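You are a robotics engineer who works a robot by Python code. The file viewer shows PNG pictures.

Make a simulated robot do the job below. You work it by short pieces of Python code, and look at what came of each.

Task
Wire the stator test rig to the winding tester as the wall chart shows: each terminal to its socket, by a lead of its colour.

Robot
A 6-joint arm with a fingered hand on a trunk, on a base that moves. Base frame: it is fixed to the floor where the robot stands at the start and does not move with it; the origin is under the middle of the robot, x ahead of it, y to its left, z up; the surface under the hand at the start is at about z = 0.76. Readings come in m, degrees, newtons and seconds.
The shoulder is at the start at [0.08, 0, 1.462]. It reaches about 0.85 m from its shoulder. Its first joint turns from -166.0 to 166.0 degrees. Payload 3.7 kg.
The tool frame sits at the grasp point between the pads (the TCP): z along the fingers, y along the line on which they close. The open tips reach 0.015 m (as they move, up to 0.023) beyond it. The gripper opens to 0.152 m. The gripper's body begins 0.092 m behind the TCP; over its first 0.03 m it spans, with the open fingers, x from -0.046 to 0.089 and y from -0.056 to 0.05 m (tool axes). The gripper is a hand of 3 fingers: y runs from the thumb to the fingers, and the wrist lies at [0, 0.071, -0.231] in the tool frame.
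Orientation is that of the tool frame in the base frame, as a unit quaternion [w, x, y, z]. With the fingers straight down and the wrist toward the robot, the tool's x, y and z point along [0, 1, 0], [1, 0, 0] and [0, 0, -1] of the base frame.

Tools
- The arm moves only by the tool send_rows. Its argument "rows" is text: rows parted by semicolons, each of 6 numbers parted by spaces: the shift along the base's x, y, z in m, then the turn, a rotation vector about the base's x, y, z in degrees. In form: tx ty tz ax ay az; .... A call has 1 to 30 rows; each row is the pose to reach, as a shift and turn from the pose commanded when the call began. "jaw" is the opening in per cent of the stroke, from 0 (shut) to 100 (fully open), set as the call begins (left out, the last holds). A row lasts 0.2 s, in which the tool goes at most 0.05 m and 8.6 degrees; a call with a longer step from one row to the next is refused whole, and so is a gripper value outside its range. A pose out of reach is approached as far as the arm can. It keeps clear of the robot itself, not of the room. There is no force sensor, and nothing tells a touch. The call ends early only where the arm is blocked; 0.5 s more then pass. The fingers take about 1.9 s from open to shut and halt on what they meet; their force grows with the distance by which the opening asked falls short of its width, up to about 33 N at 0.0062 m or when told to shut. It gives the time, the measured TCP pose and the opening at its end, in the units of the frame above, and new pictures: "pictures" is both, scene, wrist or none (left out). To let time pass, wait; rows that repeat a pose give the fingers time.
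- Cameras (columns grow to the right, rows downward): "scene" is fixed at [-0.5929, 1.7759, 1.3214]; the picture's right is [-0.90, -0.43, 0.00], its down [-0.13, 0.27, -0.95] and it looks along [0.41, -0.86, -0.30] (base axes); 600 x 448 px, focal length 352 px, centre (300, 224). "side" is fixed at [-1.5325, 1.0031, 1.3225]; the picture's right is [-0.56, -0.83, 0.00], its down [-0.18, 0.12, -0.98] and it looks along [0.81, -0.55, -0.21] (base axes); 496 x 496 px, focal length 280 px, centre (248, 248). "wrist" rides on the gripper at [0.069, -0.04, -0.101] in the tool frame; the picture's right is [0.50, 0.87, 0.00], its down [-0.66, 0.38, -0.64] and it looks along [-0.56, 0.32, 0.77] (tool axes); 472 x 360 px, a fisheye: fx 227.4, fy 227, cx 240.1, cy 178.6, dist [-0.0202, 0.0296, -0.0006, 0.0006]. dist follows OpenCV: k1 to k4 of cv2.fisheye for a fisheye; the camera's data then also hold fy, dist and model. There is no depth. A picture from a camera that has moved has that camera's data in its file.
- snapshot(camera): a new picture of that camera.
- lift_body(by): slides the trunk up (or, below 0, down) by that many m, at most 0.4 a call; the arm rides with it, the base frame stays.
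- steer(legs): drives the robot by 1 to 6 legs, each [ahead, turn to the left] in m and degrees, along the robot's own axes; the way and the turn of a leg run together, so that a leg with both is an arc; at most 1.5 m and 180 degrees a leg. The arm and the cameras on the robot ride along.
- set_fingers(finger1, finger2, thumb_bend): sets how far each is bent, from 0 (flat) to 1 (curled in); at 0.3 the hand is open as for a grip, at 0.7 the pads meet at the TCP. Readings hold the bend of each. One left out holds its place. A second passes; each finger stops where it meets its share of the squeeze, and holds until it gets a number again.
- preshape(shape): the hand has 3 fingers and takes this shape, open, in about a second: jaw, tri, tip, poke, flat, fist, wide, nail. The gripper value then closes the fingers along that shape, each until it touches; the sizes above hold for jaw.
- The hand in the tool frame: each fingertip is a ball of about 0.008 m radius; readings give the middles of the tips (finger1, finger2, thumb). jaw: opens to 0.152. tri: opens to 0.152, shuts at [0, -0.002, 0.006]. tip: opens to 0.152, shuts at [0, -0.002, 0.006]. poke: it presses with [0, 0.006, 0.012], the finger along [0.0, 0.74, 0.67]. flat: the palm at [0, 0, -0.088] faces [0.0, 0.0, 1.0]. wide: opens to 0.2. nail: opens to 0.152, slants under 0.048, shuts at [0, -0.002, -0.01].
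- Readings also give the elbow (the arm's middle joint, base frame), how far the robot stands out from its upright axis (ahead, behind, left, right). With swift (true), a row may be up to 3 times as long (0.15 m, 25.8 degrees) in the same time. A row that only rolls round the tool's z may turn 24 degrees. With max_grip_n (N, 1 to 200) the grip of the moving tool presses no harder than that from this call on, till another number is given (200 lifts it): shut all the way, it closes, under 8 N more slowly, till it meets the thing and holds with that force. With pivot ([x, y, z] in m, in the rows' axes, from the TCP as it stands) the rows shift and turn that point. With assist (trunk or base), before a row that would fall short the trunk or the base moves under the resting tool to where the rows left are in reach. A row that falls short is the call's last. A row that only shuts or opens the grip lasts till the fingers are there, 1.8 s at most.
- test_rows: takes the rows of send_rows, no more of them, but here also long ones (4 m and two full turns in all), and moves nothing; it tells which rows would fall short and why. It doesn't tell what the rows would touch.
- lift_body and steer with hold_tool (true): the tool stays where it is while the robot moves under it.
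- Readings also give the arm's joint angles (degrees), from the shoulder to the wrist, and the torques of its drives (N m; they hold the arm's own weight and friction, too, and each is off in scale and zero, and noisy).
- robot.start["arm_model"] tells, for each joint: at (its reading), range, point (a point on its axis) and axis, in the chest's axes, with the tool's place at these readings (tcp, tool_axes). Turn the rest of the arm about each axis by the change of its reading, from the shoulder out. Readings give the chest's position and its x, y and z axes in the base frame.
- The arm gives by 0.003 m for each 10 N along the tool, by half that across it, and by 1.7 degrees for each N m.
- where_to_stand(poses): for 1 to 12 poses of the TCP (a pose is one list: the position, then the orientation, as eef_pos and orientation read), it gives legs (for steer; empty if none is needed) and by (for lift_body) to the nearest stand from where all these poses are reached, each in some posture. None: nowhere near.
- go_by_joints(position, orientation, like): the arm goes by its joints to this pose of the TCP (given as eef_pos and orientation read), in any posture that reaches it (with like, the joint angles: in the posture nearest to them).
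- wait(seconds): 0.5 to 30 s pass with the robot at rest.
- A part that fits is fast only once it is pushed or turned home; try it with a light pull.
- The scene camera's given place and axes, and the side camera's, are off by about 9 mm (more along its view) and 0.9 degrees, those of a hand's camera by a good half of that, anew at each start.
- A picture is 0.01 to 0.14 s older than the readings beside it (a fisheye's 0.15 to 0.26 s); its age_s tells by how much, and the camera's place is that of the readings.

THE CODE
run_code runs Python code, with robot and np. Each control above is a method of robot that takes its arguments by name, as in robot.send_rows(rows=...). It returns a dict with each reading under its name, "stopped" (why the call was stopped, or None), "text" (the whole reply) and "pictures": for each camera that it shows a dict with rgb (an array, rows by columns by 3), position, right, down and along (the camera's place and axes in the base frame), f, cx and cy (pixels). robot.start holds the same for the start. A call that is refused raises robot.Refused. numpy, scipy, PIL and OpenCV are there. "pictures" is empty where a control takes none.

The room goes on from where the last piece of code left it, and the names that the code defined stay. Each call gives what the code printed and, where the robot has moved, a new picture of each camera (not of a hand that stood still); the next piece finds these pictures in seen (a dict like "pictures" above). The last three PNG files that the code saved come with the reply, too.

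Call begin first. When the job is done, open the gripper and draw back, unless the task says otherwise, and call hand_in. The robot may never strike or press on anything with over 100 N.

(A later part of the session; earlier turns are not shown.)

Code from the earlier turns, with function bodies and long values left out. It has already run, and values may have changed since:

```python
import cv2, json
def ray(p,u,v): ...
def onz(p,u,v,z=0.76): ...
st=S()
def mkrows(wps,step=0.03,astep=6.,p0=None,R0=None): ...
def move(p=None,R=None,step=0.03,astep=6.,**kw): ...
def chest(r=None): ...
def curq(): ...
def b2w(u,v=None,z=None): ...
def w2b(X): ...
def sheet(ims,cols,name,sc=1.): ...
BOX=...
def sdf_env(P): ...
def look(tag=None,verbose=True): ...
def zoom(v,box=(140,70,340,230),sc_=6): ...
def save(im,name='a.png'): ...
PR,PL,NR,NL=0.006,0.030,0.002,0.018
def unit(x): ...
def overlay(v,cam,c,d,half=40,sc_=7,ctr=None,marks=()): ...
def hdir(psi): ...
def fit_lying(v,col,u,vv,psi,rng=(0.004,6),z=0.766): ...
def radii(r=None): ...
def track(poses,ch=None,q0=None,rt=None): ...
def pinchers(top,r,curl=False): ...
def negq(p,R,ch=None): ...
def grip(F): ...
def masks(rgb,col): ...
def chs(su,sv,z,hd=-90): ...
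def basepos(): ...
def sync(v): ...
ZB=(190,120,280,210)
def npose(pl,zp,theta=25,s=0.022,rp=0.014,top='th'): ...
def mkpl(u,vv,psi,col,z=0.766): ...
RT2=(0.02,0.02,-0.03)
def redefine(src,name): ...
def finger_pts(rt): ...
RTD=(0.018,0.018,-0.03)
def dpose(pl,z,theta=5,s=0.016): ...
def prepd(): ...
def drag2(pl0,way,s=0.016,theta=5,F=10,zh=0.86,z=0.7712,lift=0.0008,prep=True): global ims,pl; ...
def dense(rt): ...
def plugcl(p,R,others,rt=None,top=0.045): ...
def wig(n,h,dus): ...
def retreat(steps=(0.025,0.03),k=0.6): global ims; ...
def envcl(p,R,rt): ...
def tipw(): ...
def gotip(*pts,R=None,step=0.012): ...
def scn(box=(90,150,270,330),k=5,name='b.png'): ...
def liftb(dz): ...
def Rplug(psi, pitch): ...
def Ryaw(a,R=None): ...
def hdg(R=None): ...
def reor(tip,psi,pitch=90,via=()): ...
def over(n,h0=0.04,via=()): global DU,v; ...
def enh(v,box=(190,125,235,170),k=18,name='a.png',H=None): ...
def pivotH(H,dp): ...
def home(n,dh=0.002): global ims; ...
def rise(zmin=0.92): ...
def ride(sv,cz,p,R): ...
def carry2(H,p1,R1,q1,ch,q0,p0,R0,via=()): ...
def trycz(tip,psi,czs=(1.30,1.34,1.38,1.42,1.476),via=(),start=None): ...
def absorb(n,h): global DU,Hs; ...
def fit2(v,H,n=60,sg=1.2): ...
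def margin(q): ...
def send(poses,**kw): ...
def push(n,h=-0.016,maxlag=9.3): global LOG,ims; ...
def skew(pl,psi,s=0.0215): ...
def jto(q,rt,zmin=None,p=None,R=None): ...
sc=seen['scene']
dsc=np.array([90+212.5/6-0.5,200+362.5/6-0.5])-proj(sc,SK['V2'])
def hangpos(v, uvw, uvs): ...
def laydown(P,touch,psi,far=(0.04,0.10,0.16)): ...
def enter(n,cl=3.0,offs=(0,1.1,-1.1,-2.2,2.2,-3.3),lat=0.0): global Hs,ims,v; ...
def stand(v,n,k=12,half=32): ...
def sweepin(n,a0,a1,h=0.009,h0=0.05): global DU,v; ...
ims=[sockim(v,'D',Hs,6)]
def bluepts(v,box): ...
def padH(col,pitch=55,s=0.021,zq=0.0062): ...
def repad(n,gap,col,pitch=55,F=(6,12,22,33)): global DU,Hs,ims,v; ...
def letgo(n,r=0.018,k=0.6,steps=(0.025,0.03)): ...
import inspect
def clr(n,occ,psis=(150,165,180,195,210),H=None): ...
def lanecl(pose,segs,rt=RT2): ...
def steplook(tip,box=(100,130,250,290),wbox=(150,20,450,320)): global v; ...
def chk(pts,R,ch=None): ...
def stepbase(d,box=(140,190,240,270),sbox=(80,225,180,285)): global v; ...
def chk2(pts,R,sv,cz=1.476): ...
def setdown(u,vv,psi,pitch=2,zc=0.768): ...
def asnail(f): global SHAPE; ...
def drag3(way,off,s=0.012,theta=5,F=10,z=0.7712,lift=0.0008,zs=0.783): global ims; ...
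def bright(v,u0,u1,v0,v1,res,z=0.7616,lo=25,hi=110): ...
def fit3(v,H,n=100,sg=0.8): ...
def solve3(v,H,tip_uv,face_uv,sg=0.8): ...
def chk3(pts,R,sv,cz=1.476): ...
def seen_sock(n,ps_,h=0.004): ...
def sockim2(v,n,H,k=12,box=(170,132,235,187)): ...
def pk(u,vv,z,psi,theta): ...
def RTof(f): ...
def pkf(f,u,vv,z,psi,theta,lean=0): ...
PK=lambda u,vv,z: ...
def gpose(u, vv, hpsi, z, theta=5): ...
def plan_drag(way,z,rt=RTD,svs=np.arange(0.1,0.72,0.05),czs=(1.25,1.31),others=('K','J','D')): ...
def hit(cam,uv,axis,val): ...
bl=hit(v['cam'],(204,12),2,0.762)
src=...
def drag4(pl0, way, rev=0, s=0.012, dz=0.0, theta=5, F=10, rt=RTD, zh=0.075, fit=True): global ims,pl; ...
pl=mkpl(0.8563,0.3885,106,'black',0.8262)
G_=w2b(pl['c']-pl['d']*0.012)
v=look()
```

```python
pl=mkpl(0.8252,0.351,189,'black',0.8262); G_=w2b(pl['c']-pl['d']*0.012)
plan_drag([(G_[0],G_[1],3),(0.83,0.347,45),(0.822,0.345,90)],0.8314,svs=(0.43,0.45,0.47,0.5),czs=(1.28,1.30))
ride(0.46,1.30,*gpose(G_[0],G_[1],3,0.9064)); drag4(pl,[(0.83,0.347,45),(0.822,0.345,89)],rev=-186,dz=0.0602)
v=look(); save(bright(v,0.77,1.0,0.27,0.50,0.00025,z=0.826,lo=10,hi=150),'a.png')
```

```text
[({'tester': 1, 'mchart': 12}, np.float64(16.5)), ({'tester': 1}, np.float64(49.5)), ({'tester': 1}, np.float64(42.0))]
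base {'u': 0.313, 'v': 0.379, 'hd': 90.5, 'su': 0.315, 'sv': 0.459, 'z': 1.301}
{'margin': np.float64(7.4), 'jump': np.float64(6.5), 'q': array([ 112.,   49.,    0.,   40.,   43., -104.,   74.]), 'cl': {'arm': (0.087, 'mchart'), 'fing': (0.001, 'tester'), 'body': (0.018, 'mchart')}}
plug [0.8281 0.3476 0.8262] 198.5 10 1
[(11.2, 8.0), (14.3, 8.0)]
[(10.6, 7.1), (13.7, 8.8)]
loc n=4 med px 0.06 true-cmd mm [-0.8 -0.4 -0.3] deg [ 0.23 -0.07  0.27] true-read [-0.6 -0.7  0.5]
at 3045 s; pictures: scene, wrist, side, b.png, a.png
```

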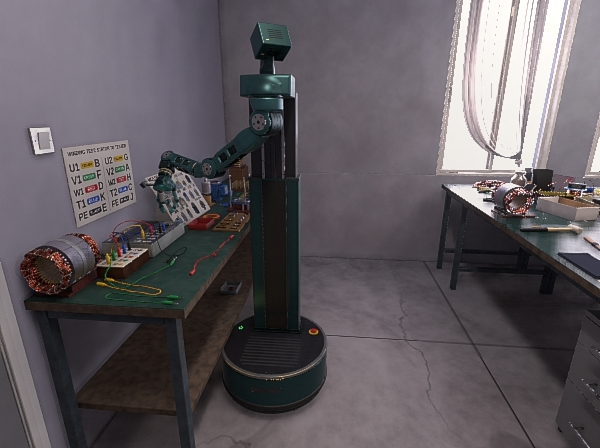

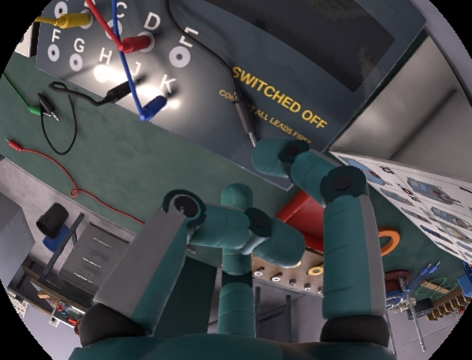

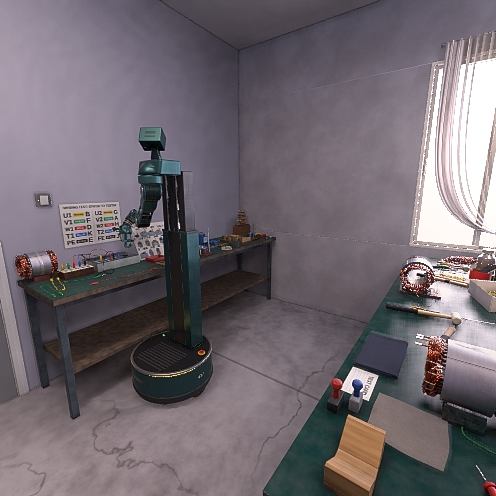

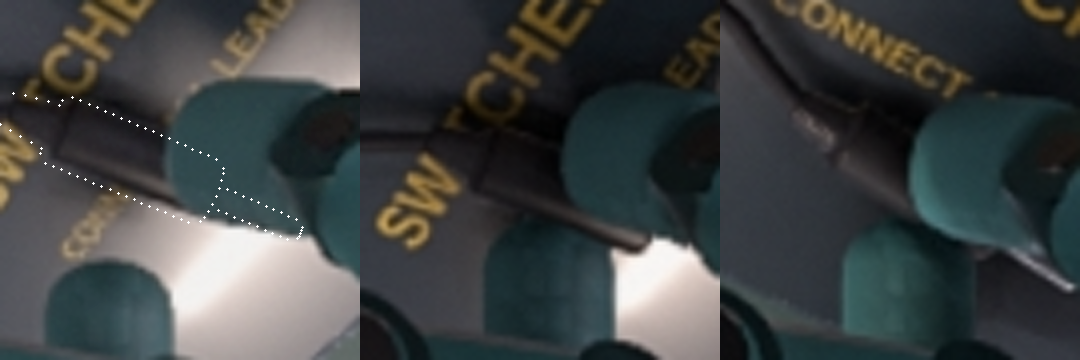

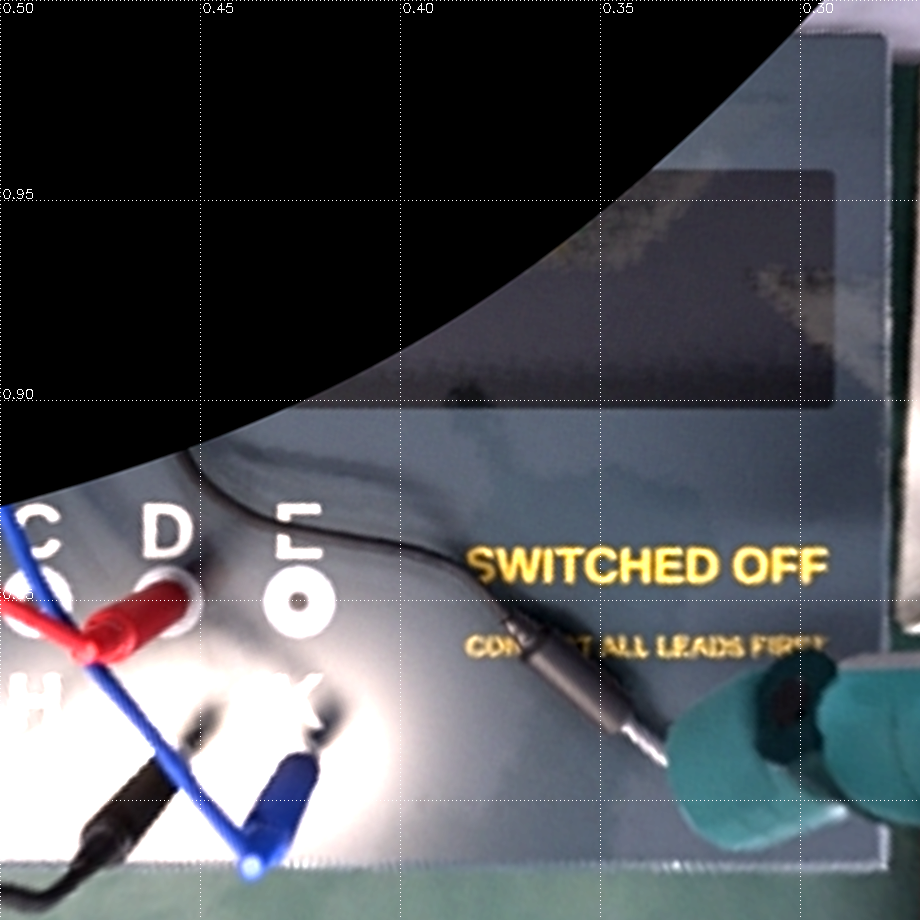

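```python
import inspect
v=look(); sync(v); save(zoom(v,(0,0,472,360),2),'a.png')
```

```text
loc n=4 med px 0.06 true-cmd mm [-0.8 -0.4 -0.3] deg [ 0.23 -0.07  0.27] true-read [-0.7 -0.7  0.4]
at 3045 s; pictures: scene, wrist, side, a.png
```

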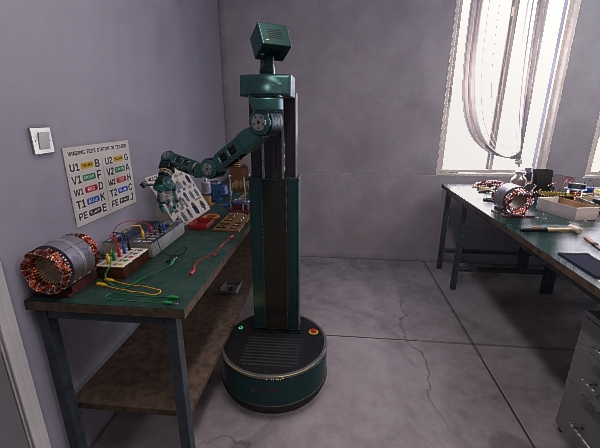

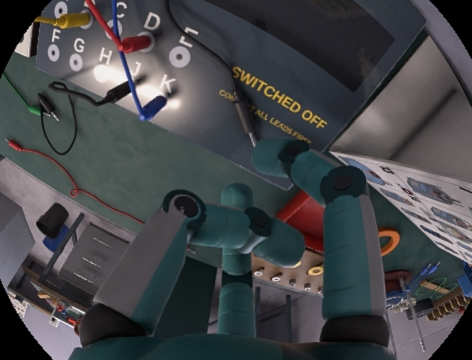

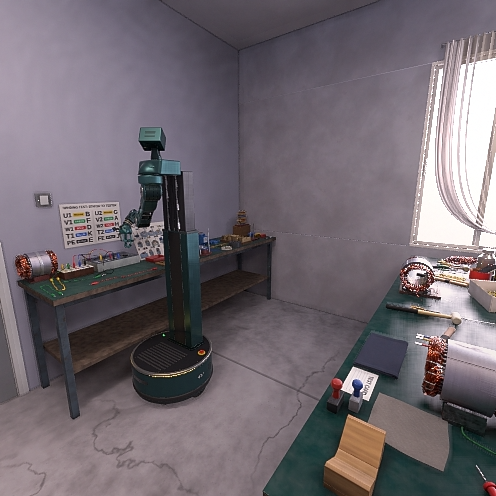

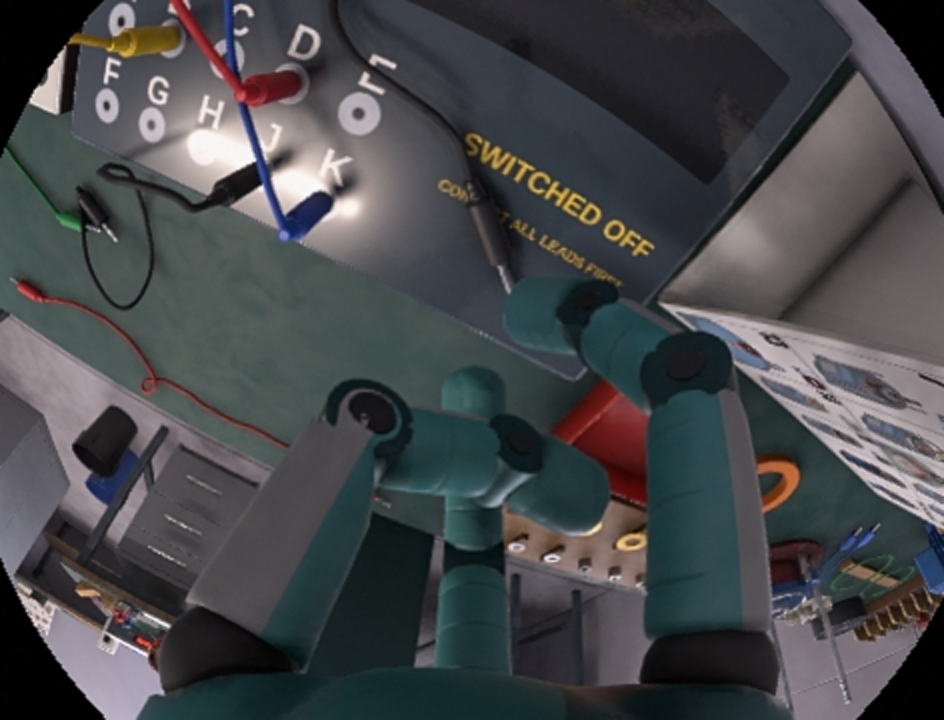

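```python
pl=fit_lying(v,'black',0.820,0.346,-130,rng=(0.008,12),z=0.8262); print(pl['b'],pl['psi'],pl['score'])
save(overlay(v,v['cam'],pl['c'],pl['d'],60,6),'a.png')
save(bright(v,0.76,0.98,0.26,0.50,0.0003,z=0.8225,lo=10,hi=160),'b.png')
print(curq().round(),basepos(),chest()[0])
c=w2b(pl['c']-pl['d']*0.012); print(c)
for way in ([(c[0],c[1],pl['psi']+180),(c[0]-0.005,c[1]-0.01,pl['psi']+180+40),(c[0]-0.012,c[1]-0.012,pl['psi']+180+75)],
            [(c[0],c[1],pl['psi']+30),(c[0]-0.005,c[1]-0.01,pl['psi']+70),(c[0]-0.012,c[1]-0.012,pl['psi']+100)]):
    print(way); plan_drag(way,0.8314,svs=np.arange(0.2,0.72,0.065),czs=(1.24,1.30,1.38))
```

```text
[0.82032899 0.34490721 0.8262    ] -133.00155745831603 17.16889190673828
[ 112.   49.    0.   53.   46. -113.   84.] {'u': np.float64(0.313), 'v': np.float64(0.379), 'hd': 90.5, 'su': np.float64(0.315), 'sv': np.float64(0.461), 'z': np.float64(1.3)} [0.1661 0.4658 1.2999]
[0.8285132  0.35368323 0.8262    ]
[(np.float64(0.8285132046355856), np.float64(0.35368323047380945), np.float64(46.99844254168397)), (np.float64(0.8235132046355856), np.float64(0.34368323047380944), np.float64(86.99844254168397)), (np.float64(0.8165132046355856), np.float64(0.34168323047380944), np.float64(121.99844254168397))]
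[({'tester': 1}, np.float64(44.2)), ({'tester': 1}, np.float64(44.2)), ({'tester': 1}, np.float64(46.5))]
[(np.float64(0.8285132046355856), np.float64(0.35368323047380945), np.float64(-103.00155745831603)), (np.float64(0.8235132046355856), np.float64(0.34368323047380944), np.float64(-63.00155745831603)), (np.float64(0.8165132046355856), np.float64(0.34168323047380944), np.float64(-33.00155745831603))]
[({'tester': 1}, np.float64(28.1)), ({'tester': 1}, np.float64(48.9)), ({'tester': 1}, np.float64(24.3))]
1.24 0.52 4 [ 100.   48.    0.   55.  -46. -102.  -97.] [ 108.   31.    0.   88.  -11.  -75. -166.] {'arm': (0.113, 'wall'), 'fing': (0.001, 'tester'), 'body': (0.047, 'mchart')}
1.3 0.46 6 [ 93.  46.   0.  46. -45. -99. -84.] [ 100.   26.    0.   84.  -18.  -68. -156.] {'arm': (0.113, 'wall'), 'fing': (0.001, 'tester'), 'body': (0.047, 'mchart')}
1.3 0.52 6 [100.  48.   0.  41. -45. -92. -87.] [ 108.   28.    0.   79.  -12.  -64. -164.] {'arm': (0.113, 'wall'), 'fing': (0.001, 'tester'), 'body': (0.047, 'mchart')}
at 3045 s; pictures: a.png, b.png
```

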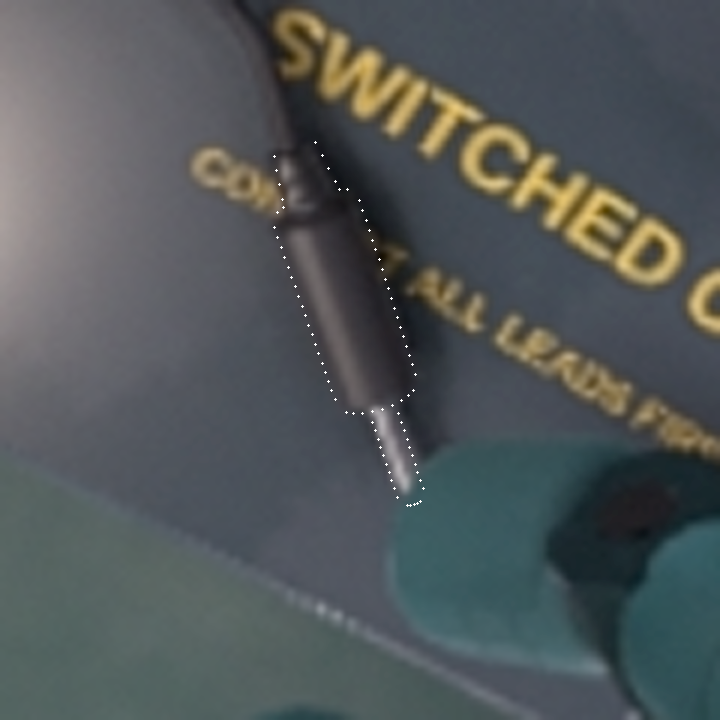

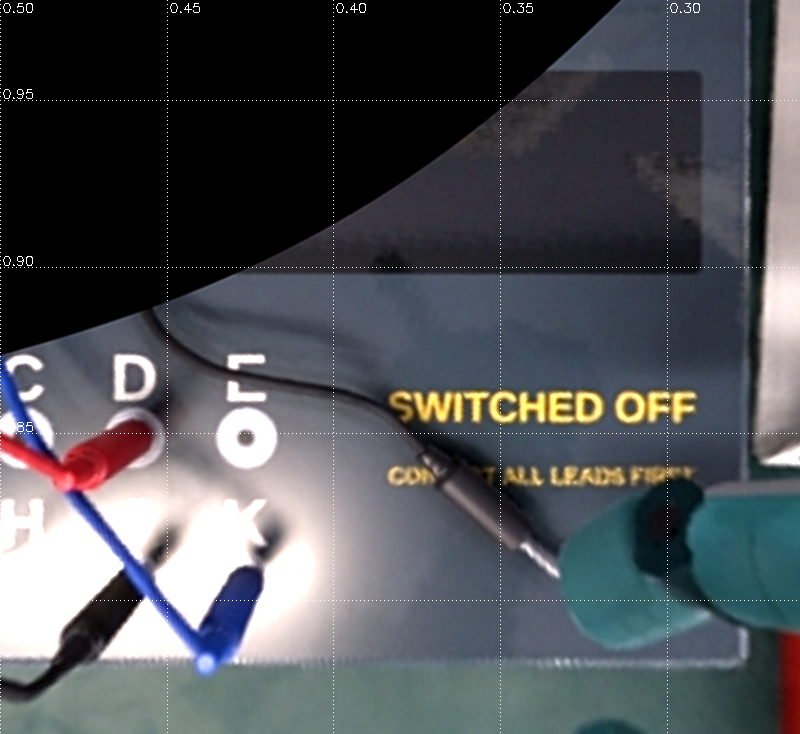

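```python
for sk,tot in ((10,85),(20,85)):
    way=[(c[0],c[1],pl['psi']+sk),(c[0]+0.002,c[1]-0.004,pl['psi']+50),(c[0]+0.002,c[1]-0.006,pl['psi']+tot)]
    print(sk); plan_drag(way,0.8314,svs=np.arange(0.34,0.6,0.06),czs=(1.24,1.30,1.36))
```

```text
10
[({'tester': 1}, np.float64(14.9)), ({'tester': 1}, np.float64(44.9)), ({'tester': 1}, np.float64(39.7))]
20
[({'tester': 1}, np.float64(20.6)), ({'tester': 1}, np.float64(44.9)), ({'tester': 1}, np.float64(39.7))]
1.24 0.58 7 [105.  56.   0.  38. -45. -98. -87.] [ 110.   37.    0.   76.  -20.  -73. -153.] {'arm': (0.097, 'wall'), 'fing': (0.001, 'tester'), 'body': (0.054, 'mchart')}
1.3 0.52 8 [ 99.  55.   0.  28. -44. -94. -75.] [ 103.   32.    0.   73.  -26.  -68. -144.] {'arm': (0.097, 'wall'), 'fing': (0.001, 'tester'), 'body': (0.054, 'mchart')}
at 3045 s; pictures: none, as the robot has not moved
```

```python
pl0=dict(pl)
way=[(c[0]+0.002,c[1]-0.004,pl['psi']+50),(c[0]+0.002,c[1]-0.008,pl['psi']+88)]
rise(0.95)
ride(0.52,1.30,*gpose(c[0],c[1],pl['psi']+20,0.9064))
print(curq().round(),basepos())
v=look(); sync(v); save(zoom(v,(0,0,472,360),2),'a.png')
```

```text
base {'u': 0.312, 'v': 0.442, 'hd': 90.5, 'su': 0.315, 'sv': 0.518, 'z': 1.301}
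[ 100.   52.    0.   50.  -46. -108.  -89.] {'u': np.float64(0.312), 'v': np.float64(0.442), 'hd': 90.5, 'su': np.float64(0.315), 'sv': np.float64(0.519), 'z': np.float64(1.302)}
loc n=11 med px 0.04 true-cmd mm [ 1.6  1.7 -1.4] deg [0.24 0.14 0.08] true-read [ 0.5 -0.6  0.2]
at 3074 s; pictures: scene, wrist, side, a.png
```

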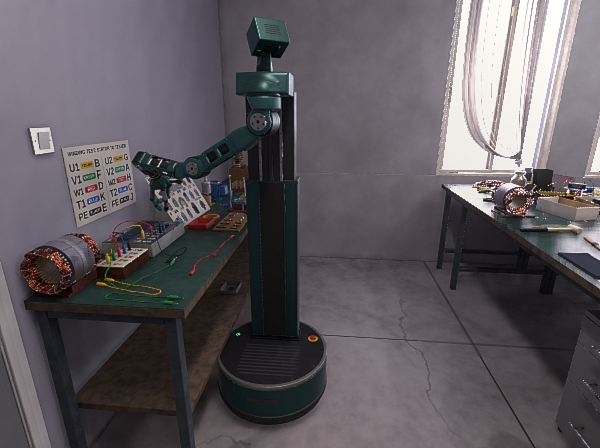

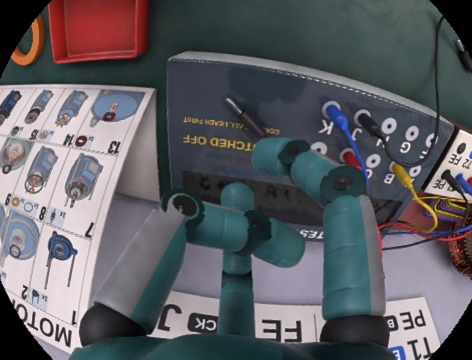

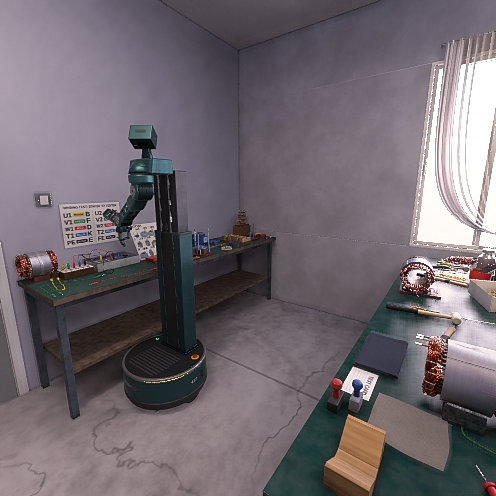

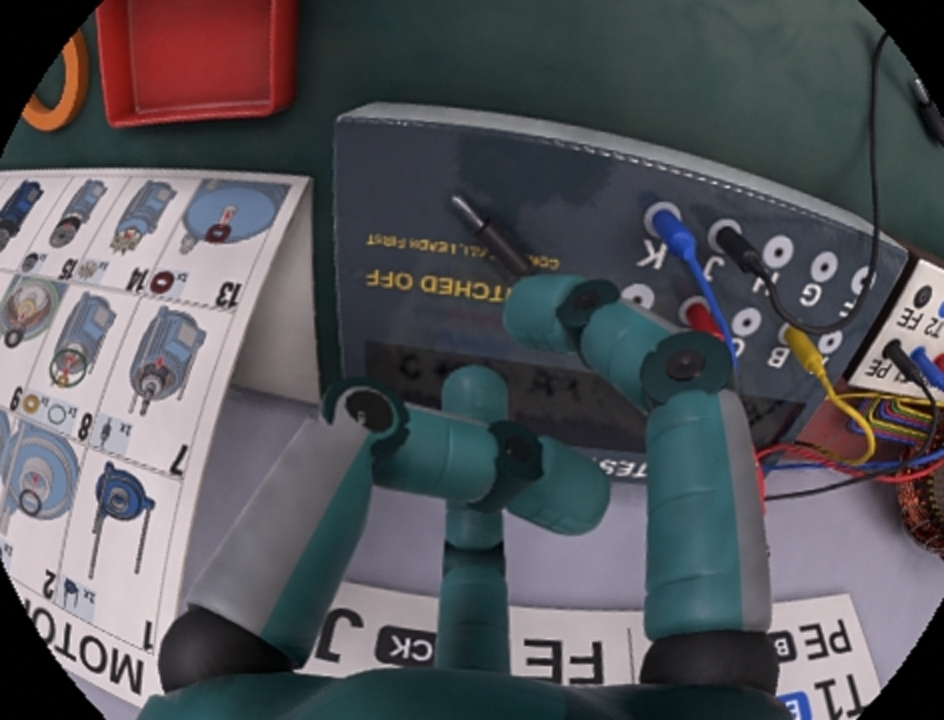

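```python
drag4(pl0,way,rev=20,dz=0.0602)
v=look(); sync(v); save(bright(v,0.76,0.92,0.26,0.50,0.0003,z=0.8235,lo=10,hi=160),'a.png')
```

```text
{'margin': np.float64(8.7), 'jump': np.float64(5.8), 'q': array([ 104.,   31.,    0.,   74.,  -23.,  -66., -147.]), 'cl': {'arm': (0.087, 'wall'), 'fing': (0.001, 'tester'), 'body': (0.052, 'mchart')}}
plug [0.8208 0.3461 0.8262] -135.1 15 7
[(13.9, 9.0), (14.3, 9.0)]
[(14.1, 8.2), (12.0, 7.4)]
loc n=6 med px 0.03 true-cmd mm [-0.4  2.  -0.3] deg [-0.39  0.07 -0.13] true-read [0.3 0.2 0. ]
at 3091 s; pictures: scene, wrist, side, b.png, a.png
```

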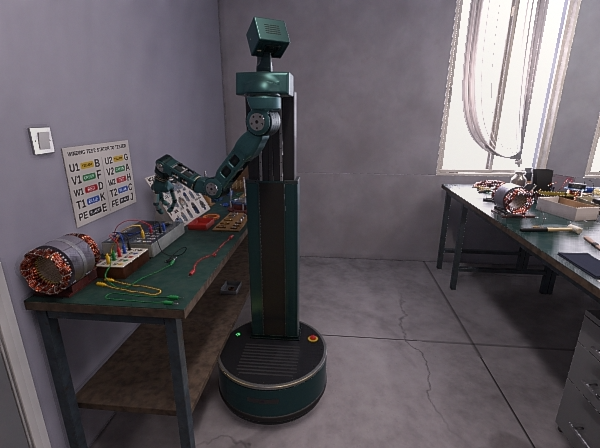

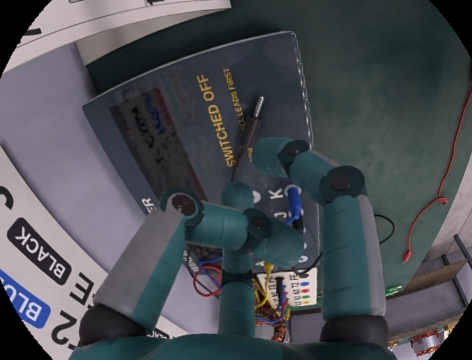

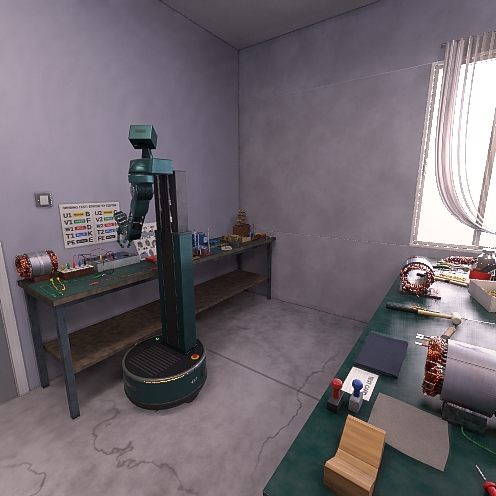

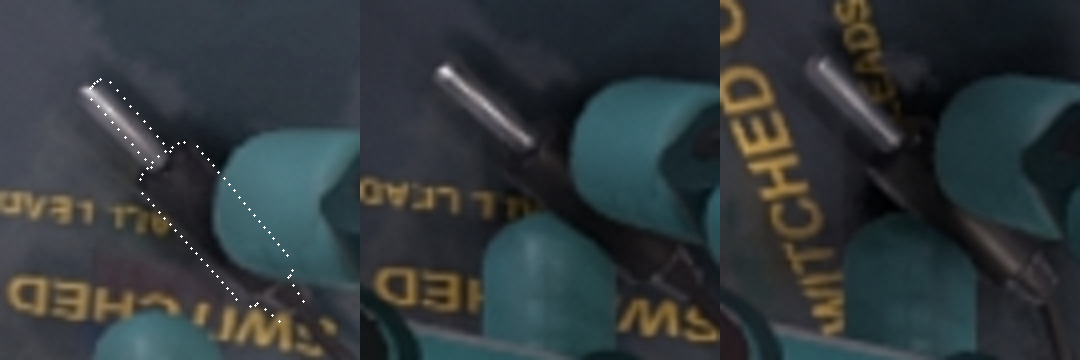

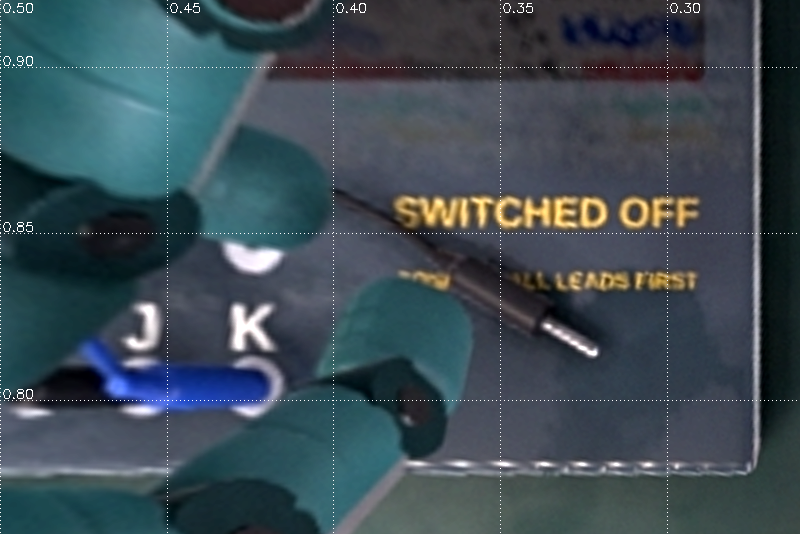

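```python
pl=fit_lying(v,'black',0.824,0.338,-122,rng=(0.006,10),z=0.8262); print(pl['b'],pl['psi'],pl['score'])
def pickopts(u,vv,psi,zb=0.8262,th=20,svs=np.arange(0.25,0.73,0.05),czs=(1.21,1.27,1.33),su=0.315,others=('K','J','D')):
    p_=mkpl(u,vv,psi,'black'); p_['c']=p_['c']+[0,0,zb-p_['c'][2]]
    ps=npose(p_,zb+0.004,th,0.021); o=[]
    for cz in czs:
        for sv in svs:
            ch=chs(su,sv,cz,90); q=negq(*ps,ch); 
            if q is None or margin(q)<2: continue
            q2=negq(ps[0]+[0,0,0.06],ps[1],ch)
            if q2 is None or margin(q2)<2: continue
            o.append((round(min(margin(q),margin(q2))),cz,round(sv,2)))
    return sorted(o)[::-1][:3],asnail(lambda:envcl(*ps,RT2))
import time; t=time.time()
for u,vv,psi in ((0.824,0.338,-122),(0.84,0.33,-110),(0.85,0.33,-100),(0.86,0.33,-90),(0.87,0.33,-85),(0.88,0.34,-75),(0.89,0.35,-60)):
    print(u,vv,psi,pickopts(u,vv,psi),pickopts(u,vv,psi,th=14)[0])
print(time.time()-t)
```

```text
[0.82317959 0.33432501 0.8262    ] -118.22876556156481 22.722660064697266
0.824 0.338 -122 ([], {'tester': -1}) []
0.84 0.33 -110 ([], {'tester': -1}) [(10, 1.21, np.float64(0.55)), (5, 1.21, np.float64(0.5))]
0.85 0.33 -100 ([(18, 1.21, np.float64(0.6)), (16, 1.21, np.float64(0.55)), (11, 1.21, np.float64(0.5))], {'tester': -1}) [(21, 1.21, np.float64(0.6)), (15, 1.21, np.float64(0.55)), (10, 1.21, np.float64(0.5))]
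0.86 0.33 -90 ([(27, 1.21, np.float64(0.6)), (23, 1.21, np.float64(0.65)), (22, 1.27, np.float64(0.5))], {'tester': -1}) [(27, 1.27, np.float64(0.55)), (26, 1.21, np.float64(0.6)), (22, 1.27, np.float64(0.5))]
0.87 0.33 -85 ([(28, 1.21, np.float64(0.6)), (27, 1.27, np.float64(0.55)), (26, 1.27, np.float64(0.5))], {'tester': -1}) [(29, 1.27, np.float64(0.55)), (26, 1.21, np.float64(0.6)), (25, 1.27, np.float64(0.5))]
0.88 0.34 -75 ([(34, 1.27, np.float64(0.55)), (32, 1.27, np.float64(0.5)), (30, 1.21, np.float64(0.55))], {'tester': -1}) [(32, 1.27, np.float64(0.55)), (30, 1.27, np.float64(0.5)), (28, 1.21, np.float64(0.55))]
0.89 0.35 -60 ([(40, 1.33, np.float64(0.45)), (38, 1.33, np.float64(0.5)), (38, 1.27, np.float64(0.5))], {'tester': -1}) [(39, 1.33, np.float64(0.45)), (36, 1.33, np.float64(0.5)), (36, 1.33, np.float64(0.4))]
0.08848190307617188
at 3091 s; pictures: none, as the robot has not moved
```

```python
c=w2b(pl['c']-pl['d']*0.012); print(c)
way=[(c[0],c[1],-100),(0.85,0.342,-75),(0.872,0.345,-50)]
plan_drag(way,0.8314,svs=(0.46,0.52),czs=(1.30,))
for u,vv,psi in ((0.86,0.33,-95),(0.87,0.33,-85),(0.875,0.335,-75)):
  p_=mkpl(u,vv,psi,'black',0.8262); ps=npose(p_,0.830,20,0.021)
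  for sv,cz in ((0.52,1.27),(0.52,1.22),(0.46,1.27)):
    ch=chs(0.315,sv,cz,90); q=negq(ps[0]+[0,0,0.07],ps[1],ch)
    if q is not None: print(psi,sv,cz,asnail(lambda:track(mkrows([ps],0.012,p0=ps[0]+[0,0,0.07],R0=ps[1]),ch,q,RT2)))
```

```text
[0.82885551 0.3448978  0.8262    ]
[({'tester': 1}, np.float64(38.7)), ({'tester': 1}, np.float64(59.0)), ({'tester': 1}, np.float64(66.5))]
1.3 0.46 8 [ 93.  45.   0.  48. -45. -97. -87.] [  96.   39.    0.   60.  -32.  -67. -131.] {'arm': (0.108, 'wall'), 'fing': (0.001, 'tester'), 'body': (0.04, 'mchart')}
1.3 0.52 14 [100.  47.   0.  43. -45. -90. -90.] [ 102.   41.    0.   56.  -29.  -62. -137.] {'arm': (0.108, 'wall'), 'fing': (0.001, 'tester'), 'body': (0.04, 'mchart')}
-95 0.52 1.27 None
-95 0.52 1.22 {'margin': np.float64(17.2), 'jump': np.float64(3.6), 'q': array([ 94.,  54.,   0.,  36., -60., -91., -89.]), 'cl': {'arm': (0.074, 'wall'), 'fing': (-0.002, 'tester'), 'body': (0.068, 'tester')}}
-95 0.46 1.27 None
-85 0.52 1.27 {'margin': np.float64(28.1), 'jump': np.float64(5.1), 'q': array([ 94.,  51.,   0.,  32., -61., -79., -88.]), 'cl': {'arm': (0.092, 'wall'), 'fing': (-0.002, 'tester'), 'body': (0.068, 'tester')}}
-85 0.52 1.22 {'margin': np.float64(23.2), 'jump': np.float64(2.5), 'q': array([  94.,   48.,    0.,   48.,  -59.,  -86., -100.]), 'cl': {'arm': (0.092, 'wall'), 'fing': (-0.002, 'tester'), 'body': (0.068, 'tester')}}
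-85 0.46 1.27 {'margin': np.float64(22.7), 'jump': np.float64(5.0), 'q': array([ 87.,  51.,   0.,  33., -60., -85., -85.]), 'cl': {'arm': (0.092, 'wall'), 'fing': (-0.002, 'tester'), 'body': (0.068, 'tester')}}
-75 0.52 1.27 {'margin': np.float64(33.6), 'jump': np.float64(3.1), 'q': array([  94.,   43.,    0.,   48.,  -58.,  -75., -101.]), 'cl': {'arm': (0.114, 'wall'), 'fing': (-0.002, 'tester'), 'body': (0.068, 'tester')}}
-75 0.52 1.22 {'margin': np.float64(28.5), 'jump': np.float64(2.0), 'q': array([  94.,   43.,    0.,   60.,  -56.,  -81., -110.]), 'cl': {'arm': (0.114, 'wall'), 'fing': (-0.002, 'tester'), 'body': (0.068, 'tester')}}
-75 0.46 1.27 {'margin': np.float64(28.1), 'jump': np.float64(3.1), 'q': array([ 87.,  43.,   0.,  49., -59., -80., -97.]), 'cl': {'arm': (0.114, 'wall'), 'fing': (-0.002, 'tester'), 'body': (0.068, 'tester')}}
at 3091 s; pictures: none, as the robot has not moved
```

```python
drag4(dict(pl),way[1:],rev=15,dz=0.0602)
v=look(); sync(v); save(bright(v,0.78,0.94,0.26,0.50,0.0003,z=0.8235,lo=10,hi=160),'a.png')
```

```text
{'margin': np.float64(13.4), 'jump': np.float64(5.5), 'q': array([ 103.,   41.,    0.,   56.,  -29.,  -62., -137.]), 'cl': {'arm': (0.1, 'wall'), 'fing': (0.001, 'tester'), 'body': (0.041, 'mchart')}}
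plug [0.8232 0.3342 0.8262] -124.0 13 7
[(13.7, 8.1), (13.4, 9.0)]
[(13.7, 8.1), (12.3, 9.5)]
loc n=2 med px 0.01 true-cmd mm [-0.3  2.5  0.1] deg [-0.23 -0.2  -0.36] true-read [ 0.9 -0.4 -0.2]
at 3108 s; pictures: scene, wrist, side, b.png, a.png
```

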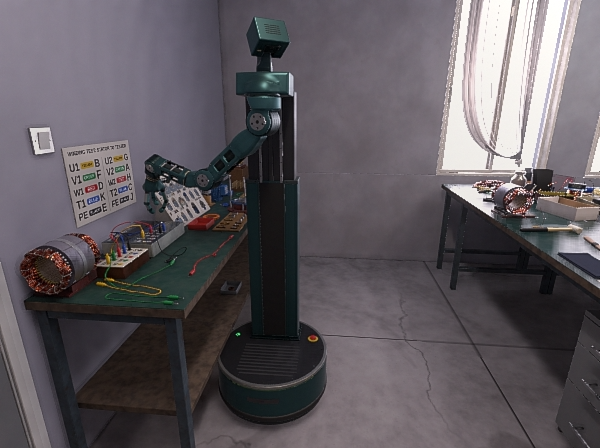

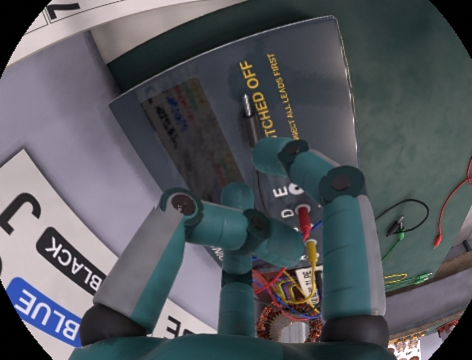

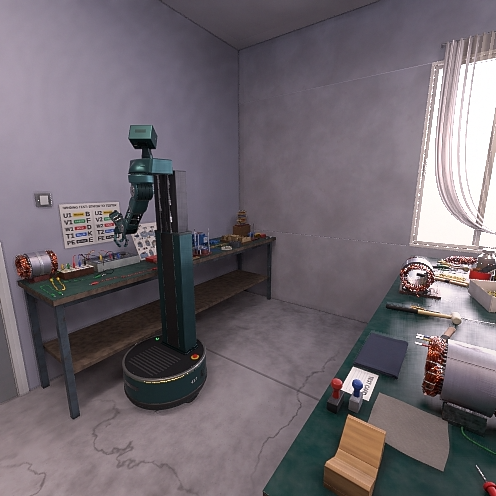

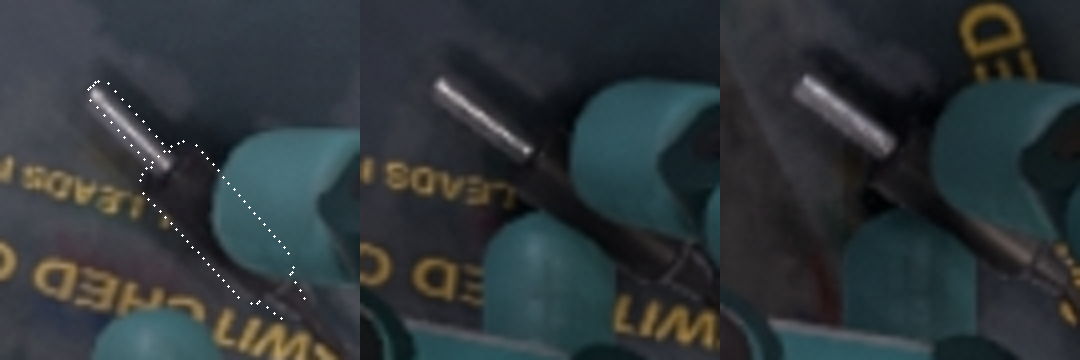

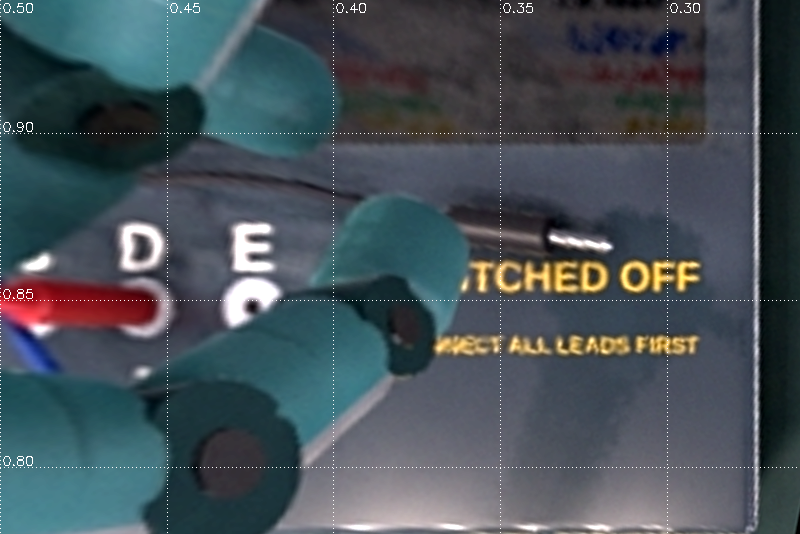

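```python
pl=fit_lying(v,'black',0.869,0.334,-99,rng=(0.004,6),z=0.8262); print(pl['b'],pl['psi'],pl['score'])
save(overlay(v,v['cam'],pl['c'],pl['d'],60,6),'a.png')
ps=npose(pl,0.830,20,0.021)
for sv,cz in ((0.52,1.22),(0.56,1.22),(0.6,1.22),(0.56,1.19),(0.6,1.19),(0.56,1.25)):
    ch=chs(0.315,sv,cz,90); q=negq(ps[0]+[0,0,0.09],ps[1],ch)
    if q is not None: print(sv,cz,round(margin(q)),asnail(lambda:track(mkrows([ps],0.012,p0=ps[0]+[0,0,0.09],R0=ps[1]),ch,q,RT2)))
```

```text
[0.86570823 0.33458907 0.8262    ] -97.98600356775026 20.058704376220703
0.52 1.22 14 None
0.56 1.22 18 None
0.6 1.22 23 None
0.56 1.19 15 {'margin': np.float64(16.3), 'jump': np.float64(4.3), 'q': array([ 97.,  61.,   0.,  27., -60., -90., -88.]), 'cl': {'arm': (0.061, 'wall'), 'fing': (-0.002, 'tester'), 'body': (0.068, 'tester')}}
0.6 1.19 20 None
0.56 1.25 21 None
at 3108 s; pictures: a.png
```

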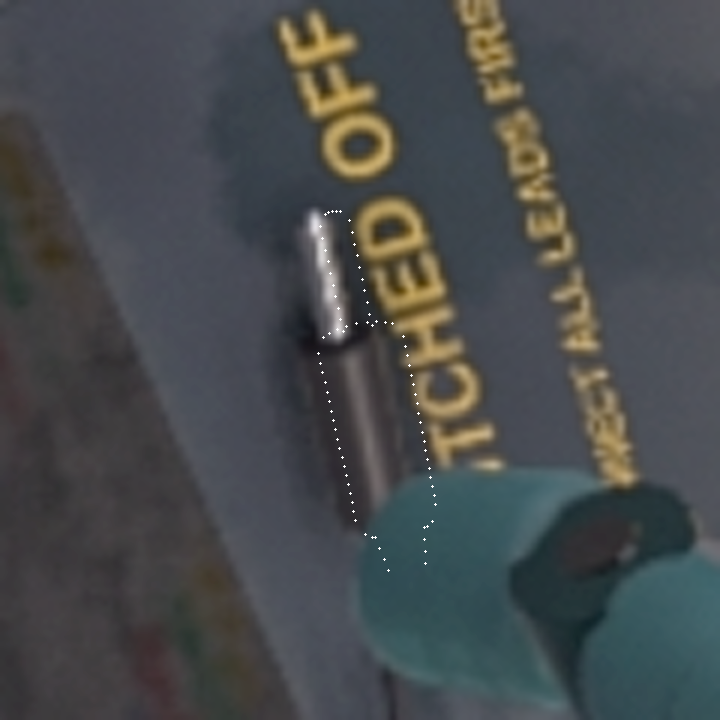

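```python
def manfit(v,uv_face,uv_tip,z,col,uv_rear=None):
    cam=v['cam']; A=onz(cam,uv_face,z); B=onz(cam,uv_tip,z); d=unit(B-A)
    if uv_rear is not None: d=unit(B-onz(cam,uv_rear,z))
    b=w2b(A); db=w2b(A+d)-b; psi=float(np.degrees(np.arctan2(db[1],db[0]))); print('pin len',np.linalg.norm(B-A).round(4))
    return dict(c=A,d=hdir(psi),psi=psi,col=col,b=b,score=0)
print(NL,PL,PR)
p_=mkpl(0.869,0.3355,-99,'black',0.8262)
for th in (20,17):
  ps=npose(p_,0.830,th,0.021)
  for sv,cz in ((0.52,1.19),(0.56,1.19),(0.56,1.16),(0.6,1.16),(0.56,1.22)):
    ch=chs(0.315,sv,cz,90); q=negq(ps[0]+[0,0,0.07],ps[1],ch)
    if q is not None: print(th,sv,cz,round(margin(q)),asnail(lambda:track(mkrows([ps],0.012,p0=ps[0]+[0,0,0.07],R0=ps[1]),ch,q,RT2)))
```

```text
0.018 0.03 0.006
20 0.52 1.19 13 {'margin': np.float64(14.2), 'jump': np.float64(5.8), 'q': array([ 93.,  63.,   0.,  23., -60., -93., -84.]), 'cl': {'arm': (0.055, 'wall'), 'fing': (-0.002, 'tester'), 'body': (0.068, 'tester')}}
20 0.56 1.19 17 None
20 0.56 1.16 15 {'margin': np.float64(15.7), 'jump': np.float64(3.2), 'q': array([ 97.,  63.,   0.,  31., -60., -93., -92.]), 'cl': {'arm': (0.055, 'wall'), 'fing': (-0.002, 'tester'), 'body': (0.068, 'tester')}}
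20 0.6 1.16 19 {'margin': np.float64(17.2), 'jump': np.float64(6.6), 'q': array([101.,  68.,   0.,  19., -60., -87., -88.]), 'cl': {'arm': (0.055, 'wall'), 'fing': (-0.002, 'tester'), 'body': (0.068, 'tester')}}
20 0.56 1.22 20 None
17 0.52 1.19 13 {'margin': np.float64(13.7), 'jump': np.float64(4.1), 'q': array([ 94.,  62.,   0.,  28., -57., -94., -87.]), 'cl': {'arm': (0.056, 'wall'), 'fing': (-0.002, 'tester'), 'body': (0.07, 'tester')}}
17 0.56 1.19 17 {'margin': np.float64(18.0), 'jump': np.float64(6.9), 'q': array([ 98.,  65.,   0.,  20., -57., -88., -85.]), 'cl': {'arm': (0.056, 'wall'), 'fing': (-0.002, 'tester'), 'body': (0.07, 'tester')}}
17 0.56 1.16 14 {'margin': np.float64(15.3), 'jump': np.float64(2.7), 'q': array([ 98.,  62.,   0.,  33., -57., -94., -94.]), 'cl': {'arm': (0.056, 'wall'), 'fing': (-0.002, 'tester'), 'body': (0.07, 'tester')}}
17 0.6 1.16 19 {'margin': np.float64(20.1), 'jump': np.float64(4.8), 'q': array([102.,  67.,   0.,  23., -57., -88., -91.]), 'cl': {'arm': (0.056, 'wall'), 'fing': (-0.002, 'tester'), 'body': (0.07, 'tester')}}
17 0.56 1.22 20 None
at 3108 s; pictures: none, as the robot has not moved
```

```python
p_=mkpl(0.869,0.3358,-99,'black',0.8262)
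drag4(p_,[(0.878,0.349,-60),(0.885,0.350,-40)],rev=10,dz=0.0602,fit=False)
move(st.p+b2w(0.0,0.02,0)-b2w(0,0,0))
v=look(); sync(v); save(bright(v,0.82,0.94,0.28,0.44,0.00018,z=0.8262,lo=10,hi=160),'a.png')
```

```text
{'margin': np.float64(21.7), 'jump': np.float64(8.1), 'q': array([ 103.,   42.,    0.,   54.,  -23.,  -56., -147.]), 'cl': {'arm': (0.079, 'wall'), 'fing': (0.001, 'tester'), 'body': (0.02, 'mchart')}}
[(13.2, 8.7), (10.8, 8.0)]
[(14.2, 8.4), (8.2, 6.6)]
loc n=6 med px 0.09 true-cmd mm [-0.1 -0.   0.4] deg [-0.1  -0.14 -0.4 ] true-read [0.6 0.5 0.2]
at 3126 s; pictures: scene, wrist, side, b.png, a.png
```

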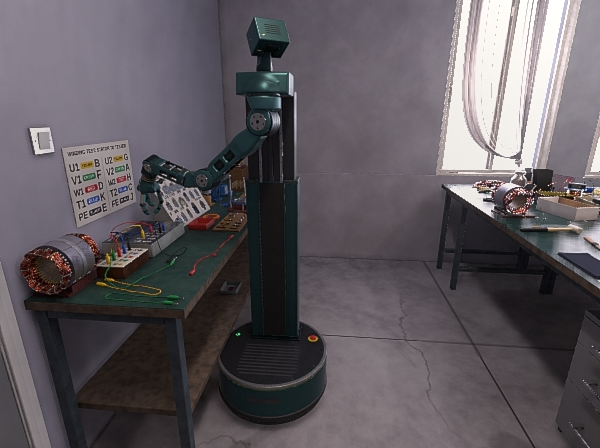

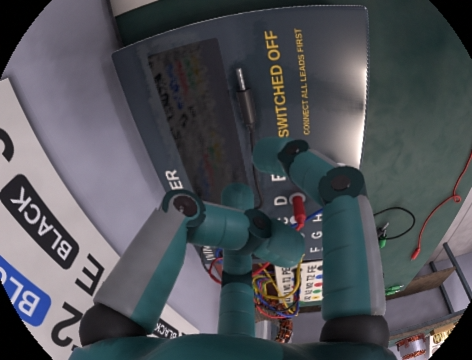

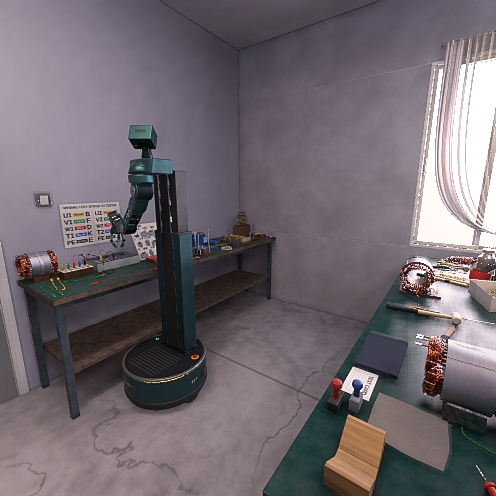

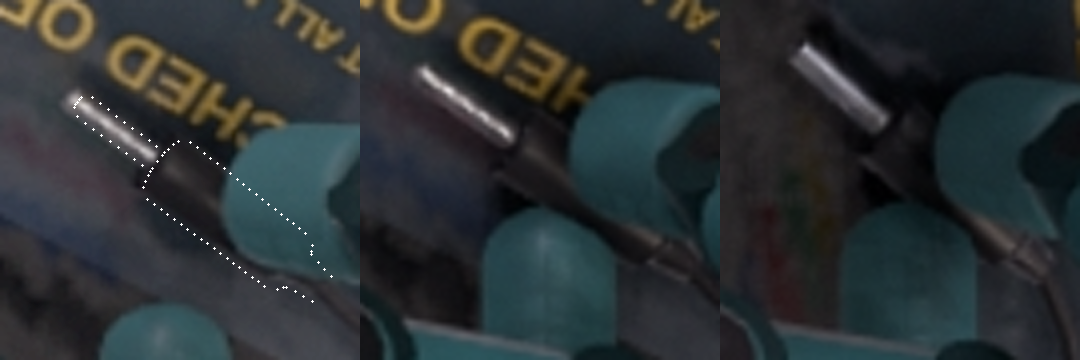

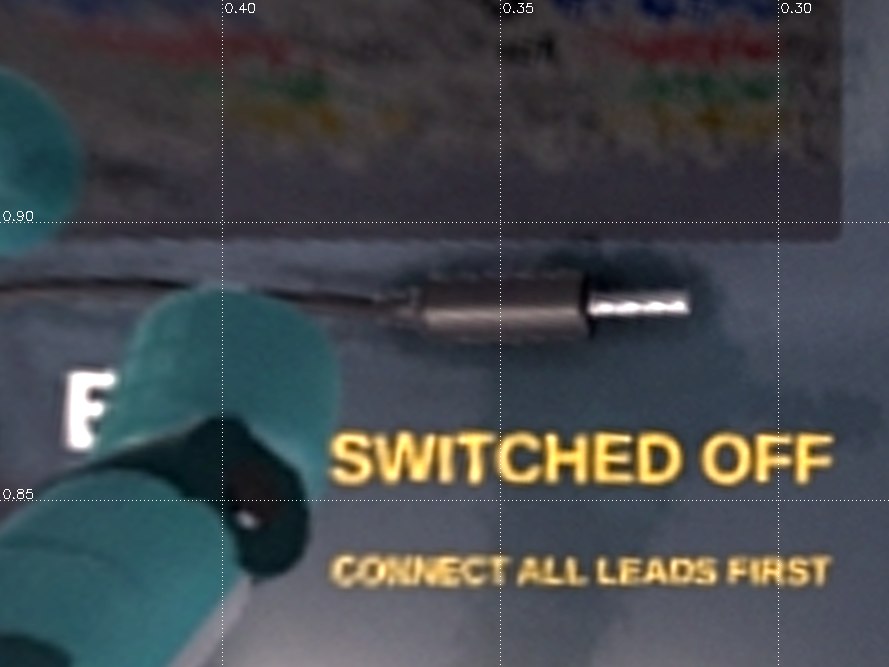

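```python
pl=mkpl(0.8852,0.3342,-89,'black',0.8262); ps=npose(pl,0.830,20,0.021)
for sv,cz in ((0.52,1.19),(0.52,1.22),(0.52,1.25),(0.56,1.22),(0.48,1.22)):
    ch=chs(0.315,sv,cz,90); q=negq(ps[0]+[0,0,0.07],ps[1],ch)
    if q is not None: print(sv,cz,round(margin(q)),asnail(lambda:track(mkrows([ps],0.012,p0=ps[0]+[0,0,0.07],R0=ps[1]),ch,q,RT2)))
```

```text
0.52 1.19 20 {'margin': np.float64(20.6), 'jump': np.float64(2.9), 'q': array([ 93.,  57.,   0.,  37., -60., -88., -95.]), 'cl': {'arm': (0.066, 'wall'), 'fing': (-0.002, 'tester'), 'body': (0.066, 'wall')}}
0.52 1.22 22 {'margin': np.float64(23.2), 'jump': np.float64(5.8), 'q': array([ 93.,  59.,   0.,  25., -60., -84., -87.]), 'cl': {'arm': (0.066, 'wall'), 'fing': (-0.002, 'tester'), 'body': (0.066, 'wall')}}
0.52 1.25 25 None
0.56 1.22 26 None
0.48 1.22 19 {'margin': np.float64(19.8), 'jump': np.float64(5.5), 'q': array([ 89.,  59.,   0.,  26., -60., -88., -86.]), 'cl': {'arm': (0.066, 'wall'), 'fing': (-0.002, 'tester'), 'body': (0.066, 'wall')}}
at 3126 s; pictures: none, as the robot has not moved
```

```python
_masks_prev=masks
def masks(rgb,col):
    if col!='blackp': return _masks_prev(rgb,col)
    m,g=_masks_prev(rgb,'black'); x=cv2.GaussianBlur(rgb.astype(np.float32),(0,0),0.7); s=x.sum(2)+12
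    h=(x[...,0]-x[...,1])/s; m=np.clip((h+0.035)/0.05,0,1)*np.clip((130-x.mean(2))/30,0,1)
    return m.astype(np.float32),g
p2=fit_lying(v,'blackp',0.885,0.334,-89,rng=(0.004,6),z=0.8262); print(p2['b'],p2['psi'],p2['score'])
m,g=masks(v['rgb'],'blackp'); 
sheet([overlay(v,v['cam'],p2['c'],p2['d'],40,6),overlay(dict(rgb=(np.dstack([m,g,m*0])*255).astype(np.uint8)),v['cam'],p2['c'],p2['d'],40,6)],2,'a.png')
```

```text
[0.88521207 0.33325452 0.8262    ] -87.84424902930941 37.813358306884766
at 3126 s; pictures: a.png
```

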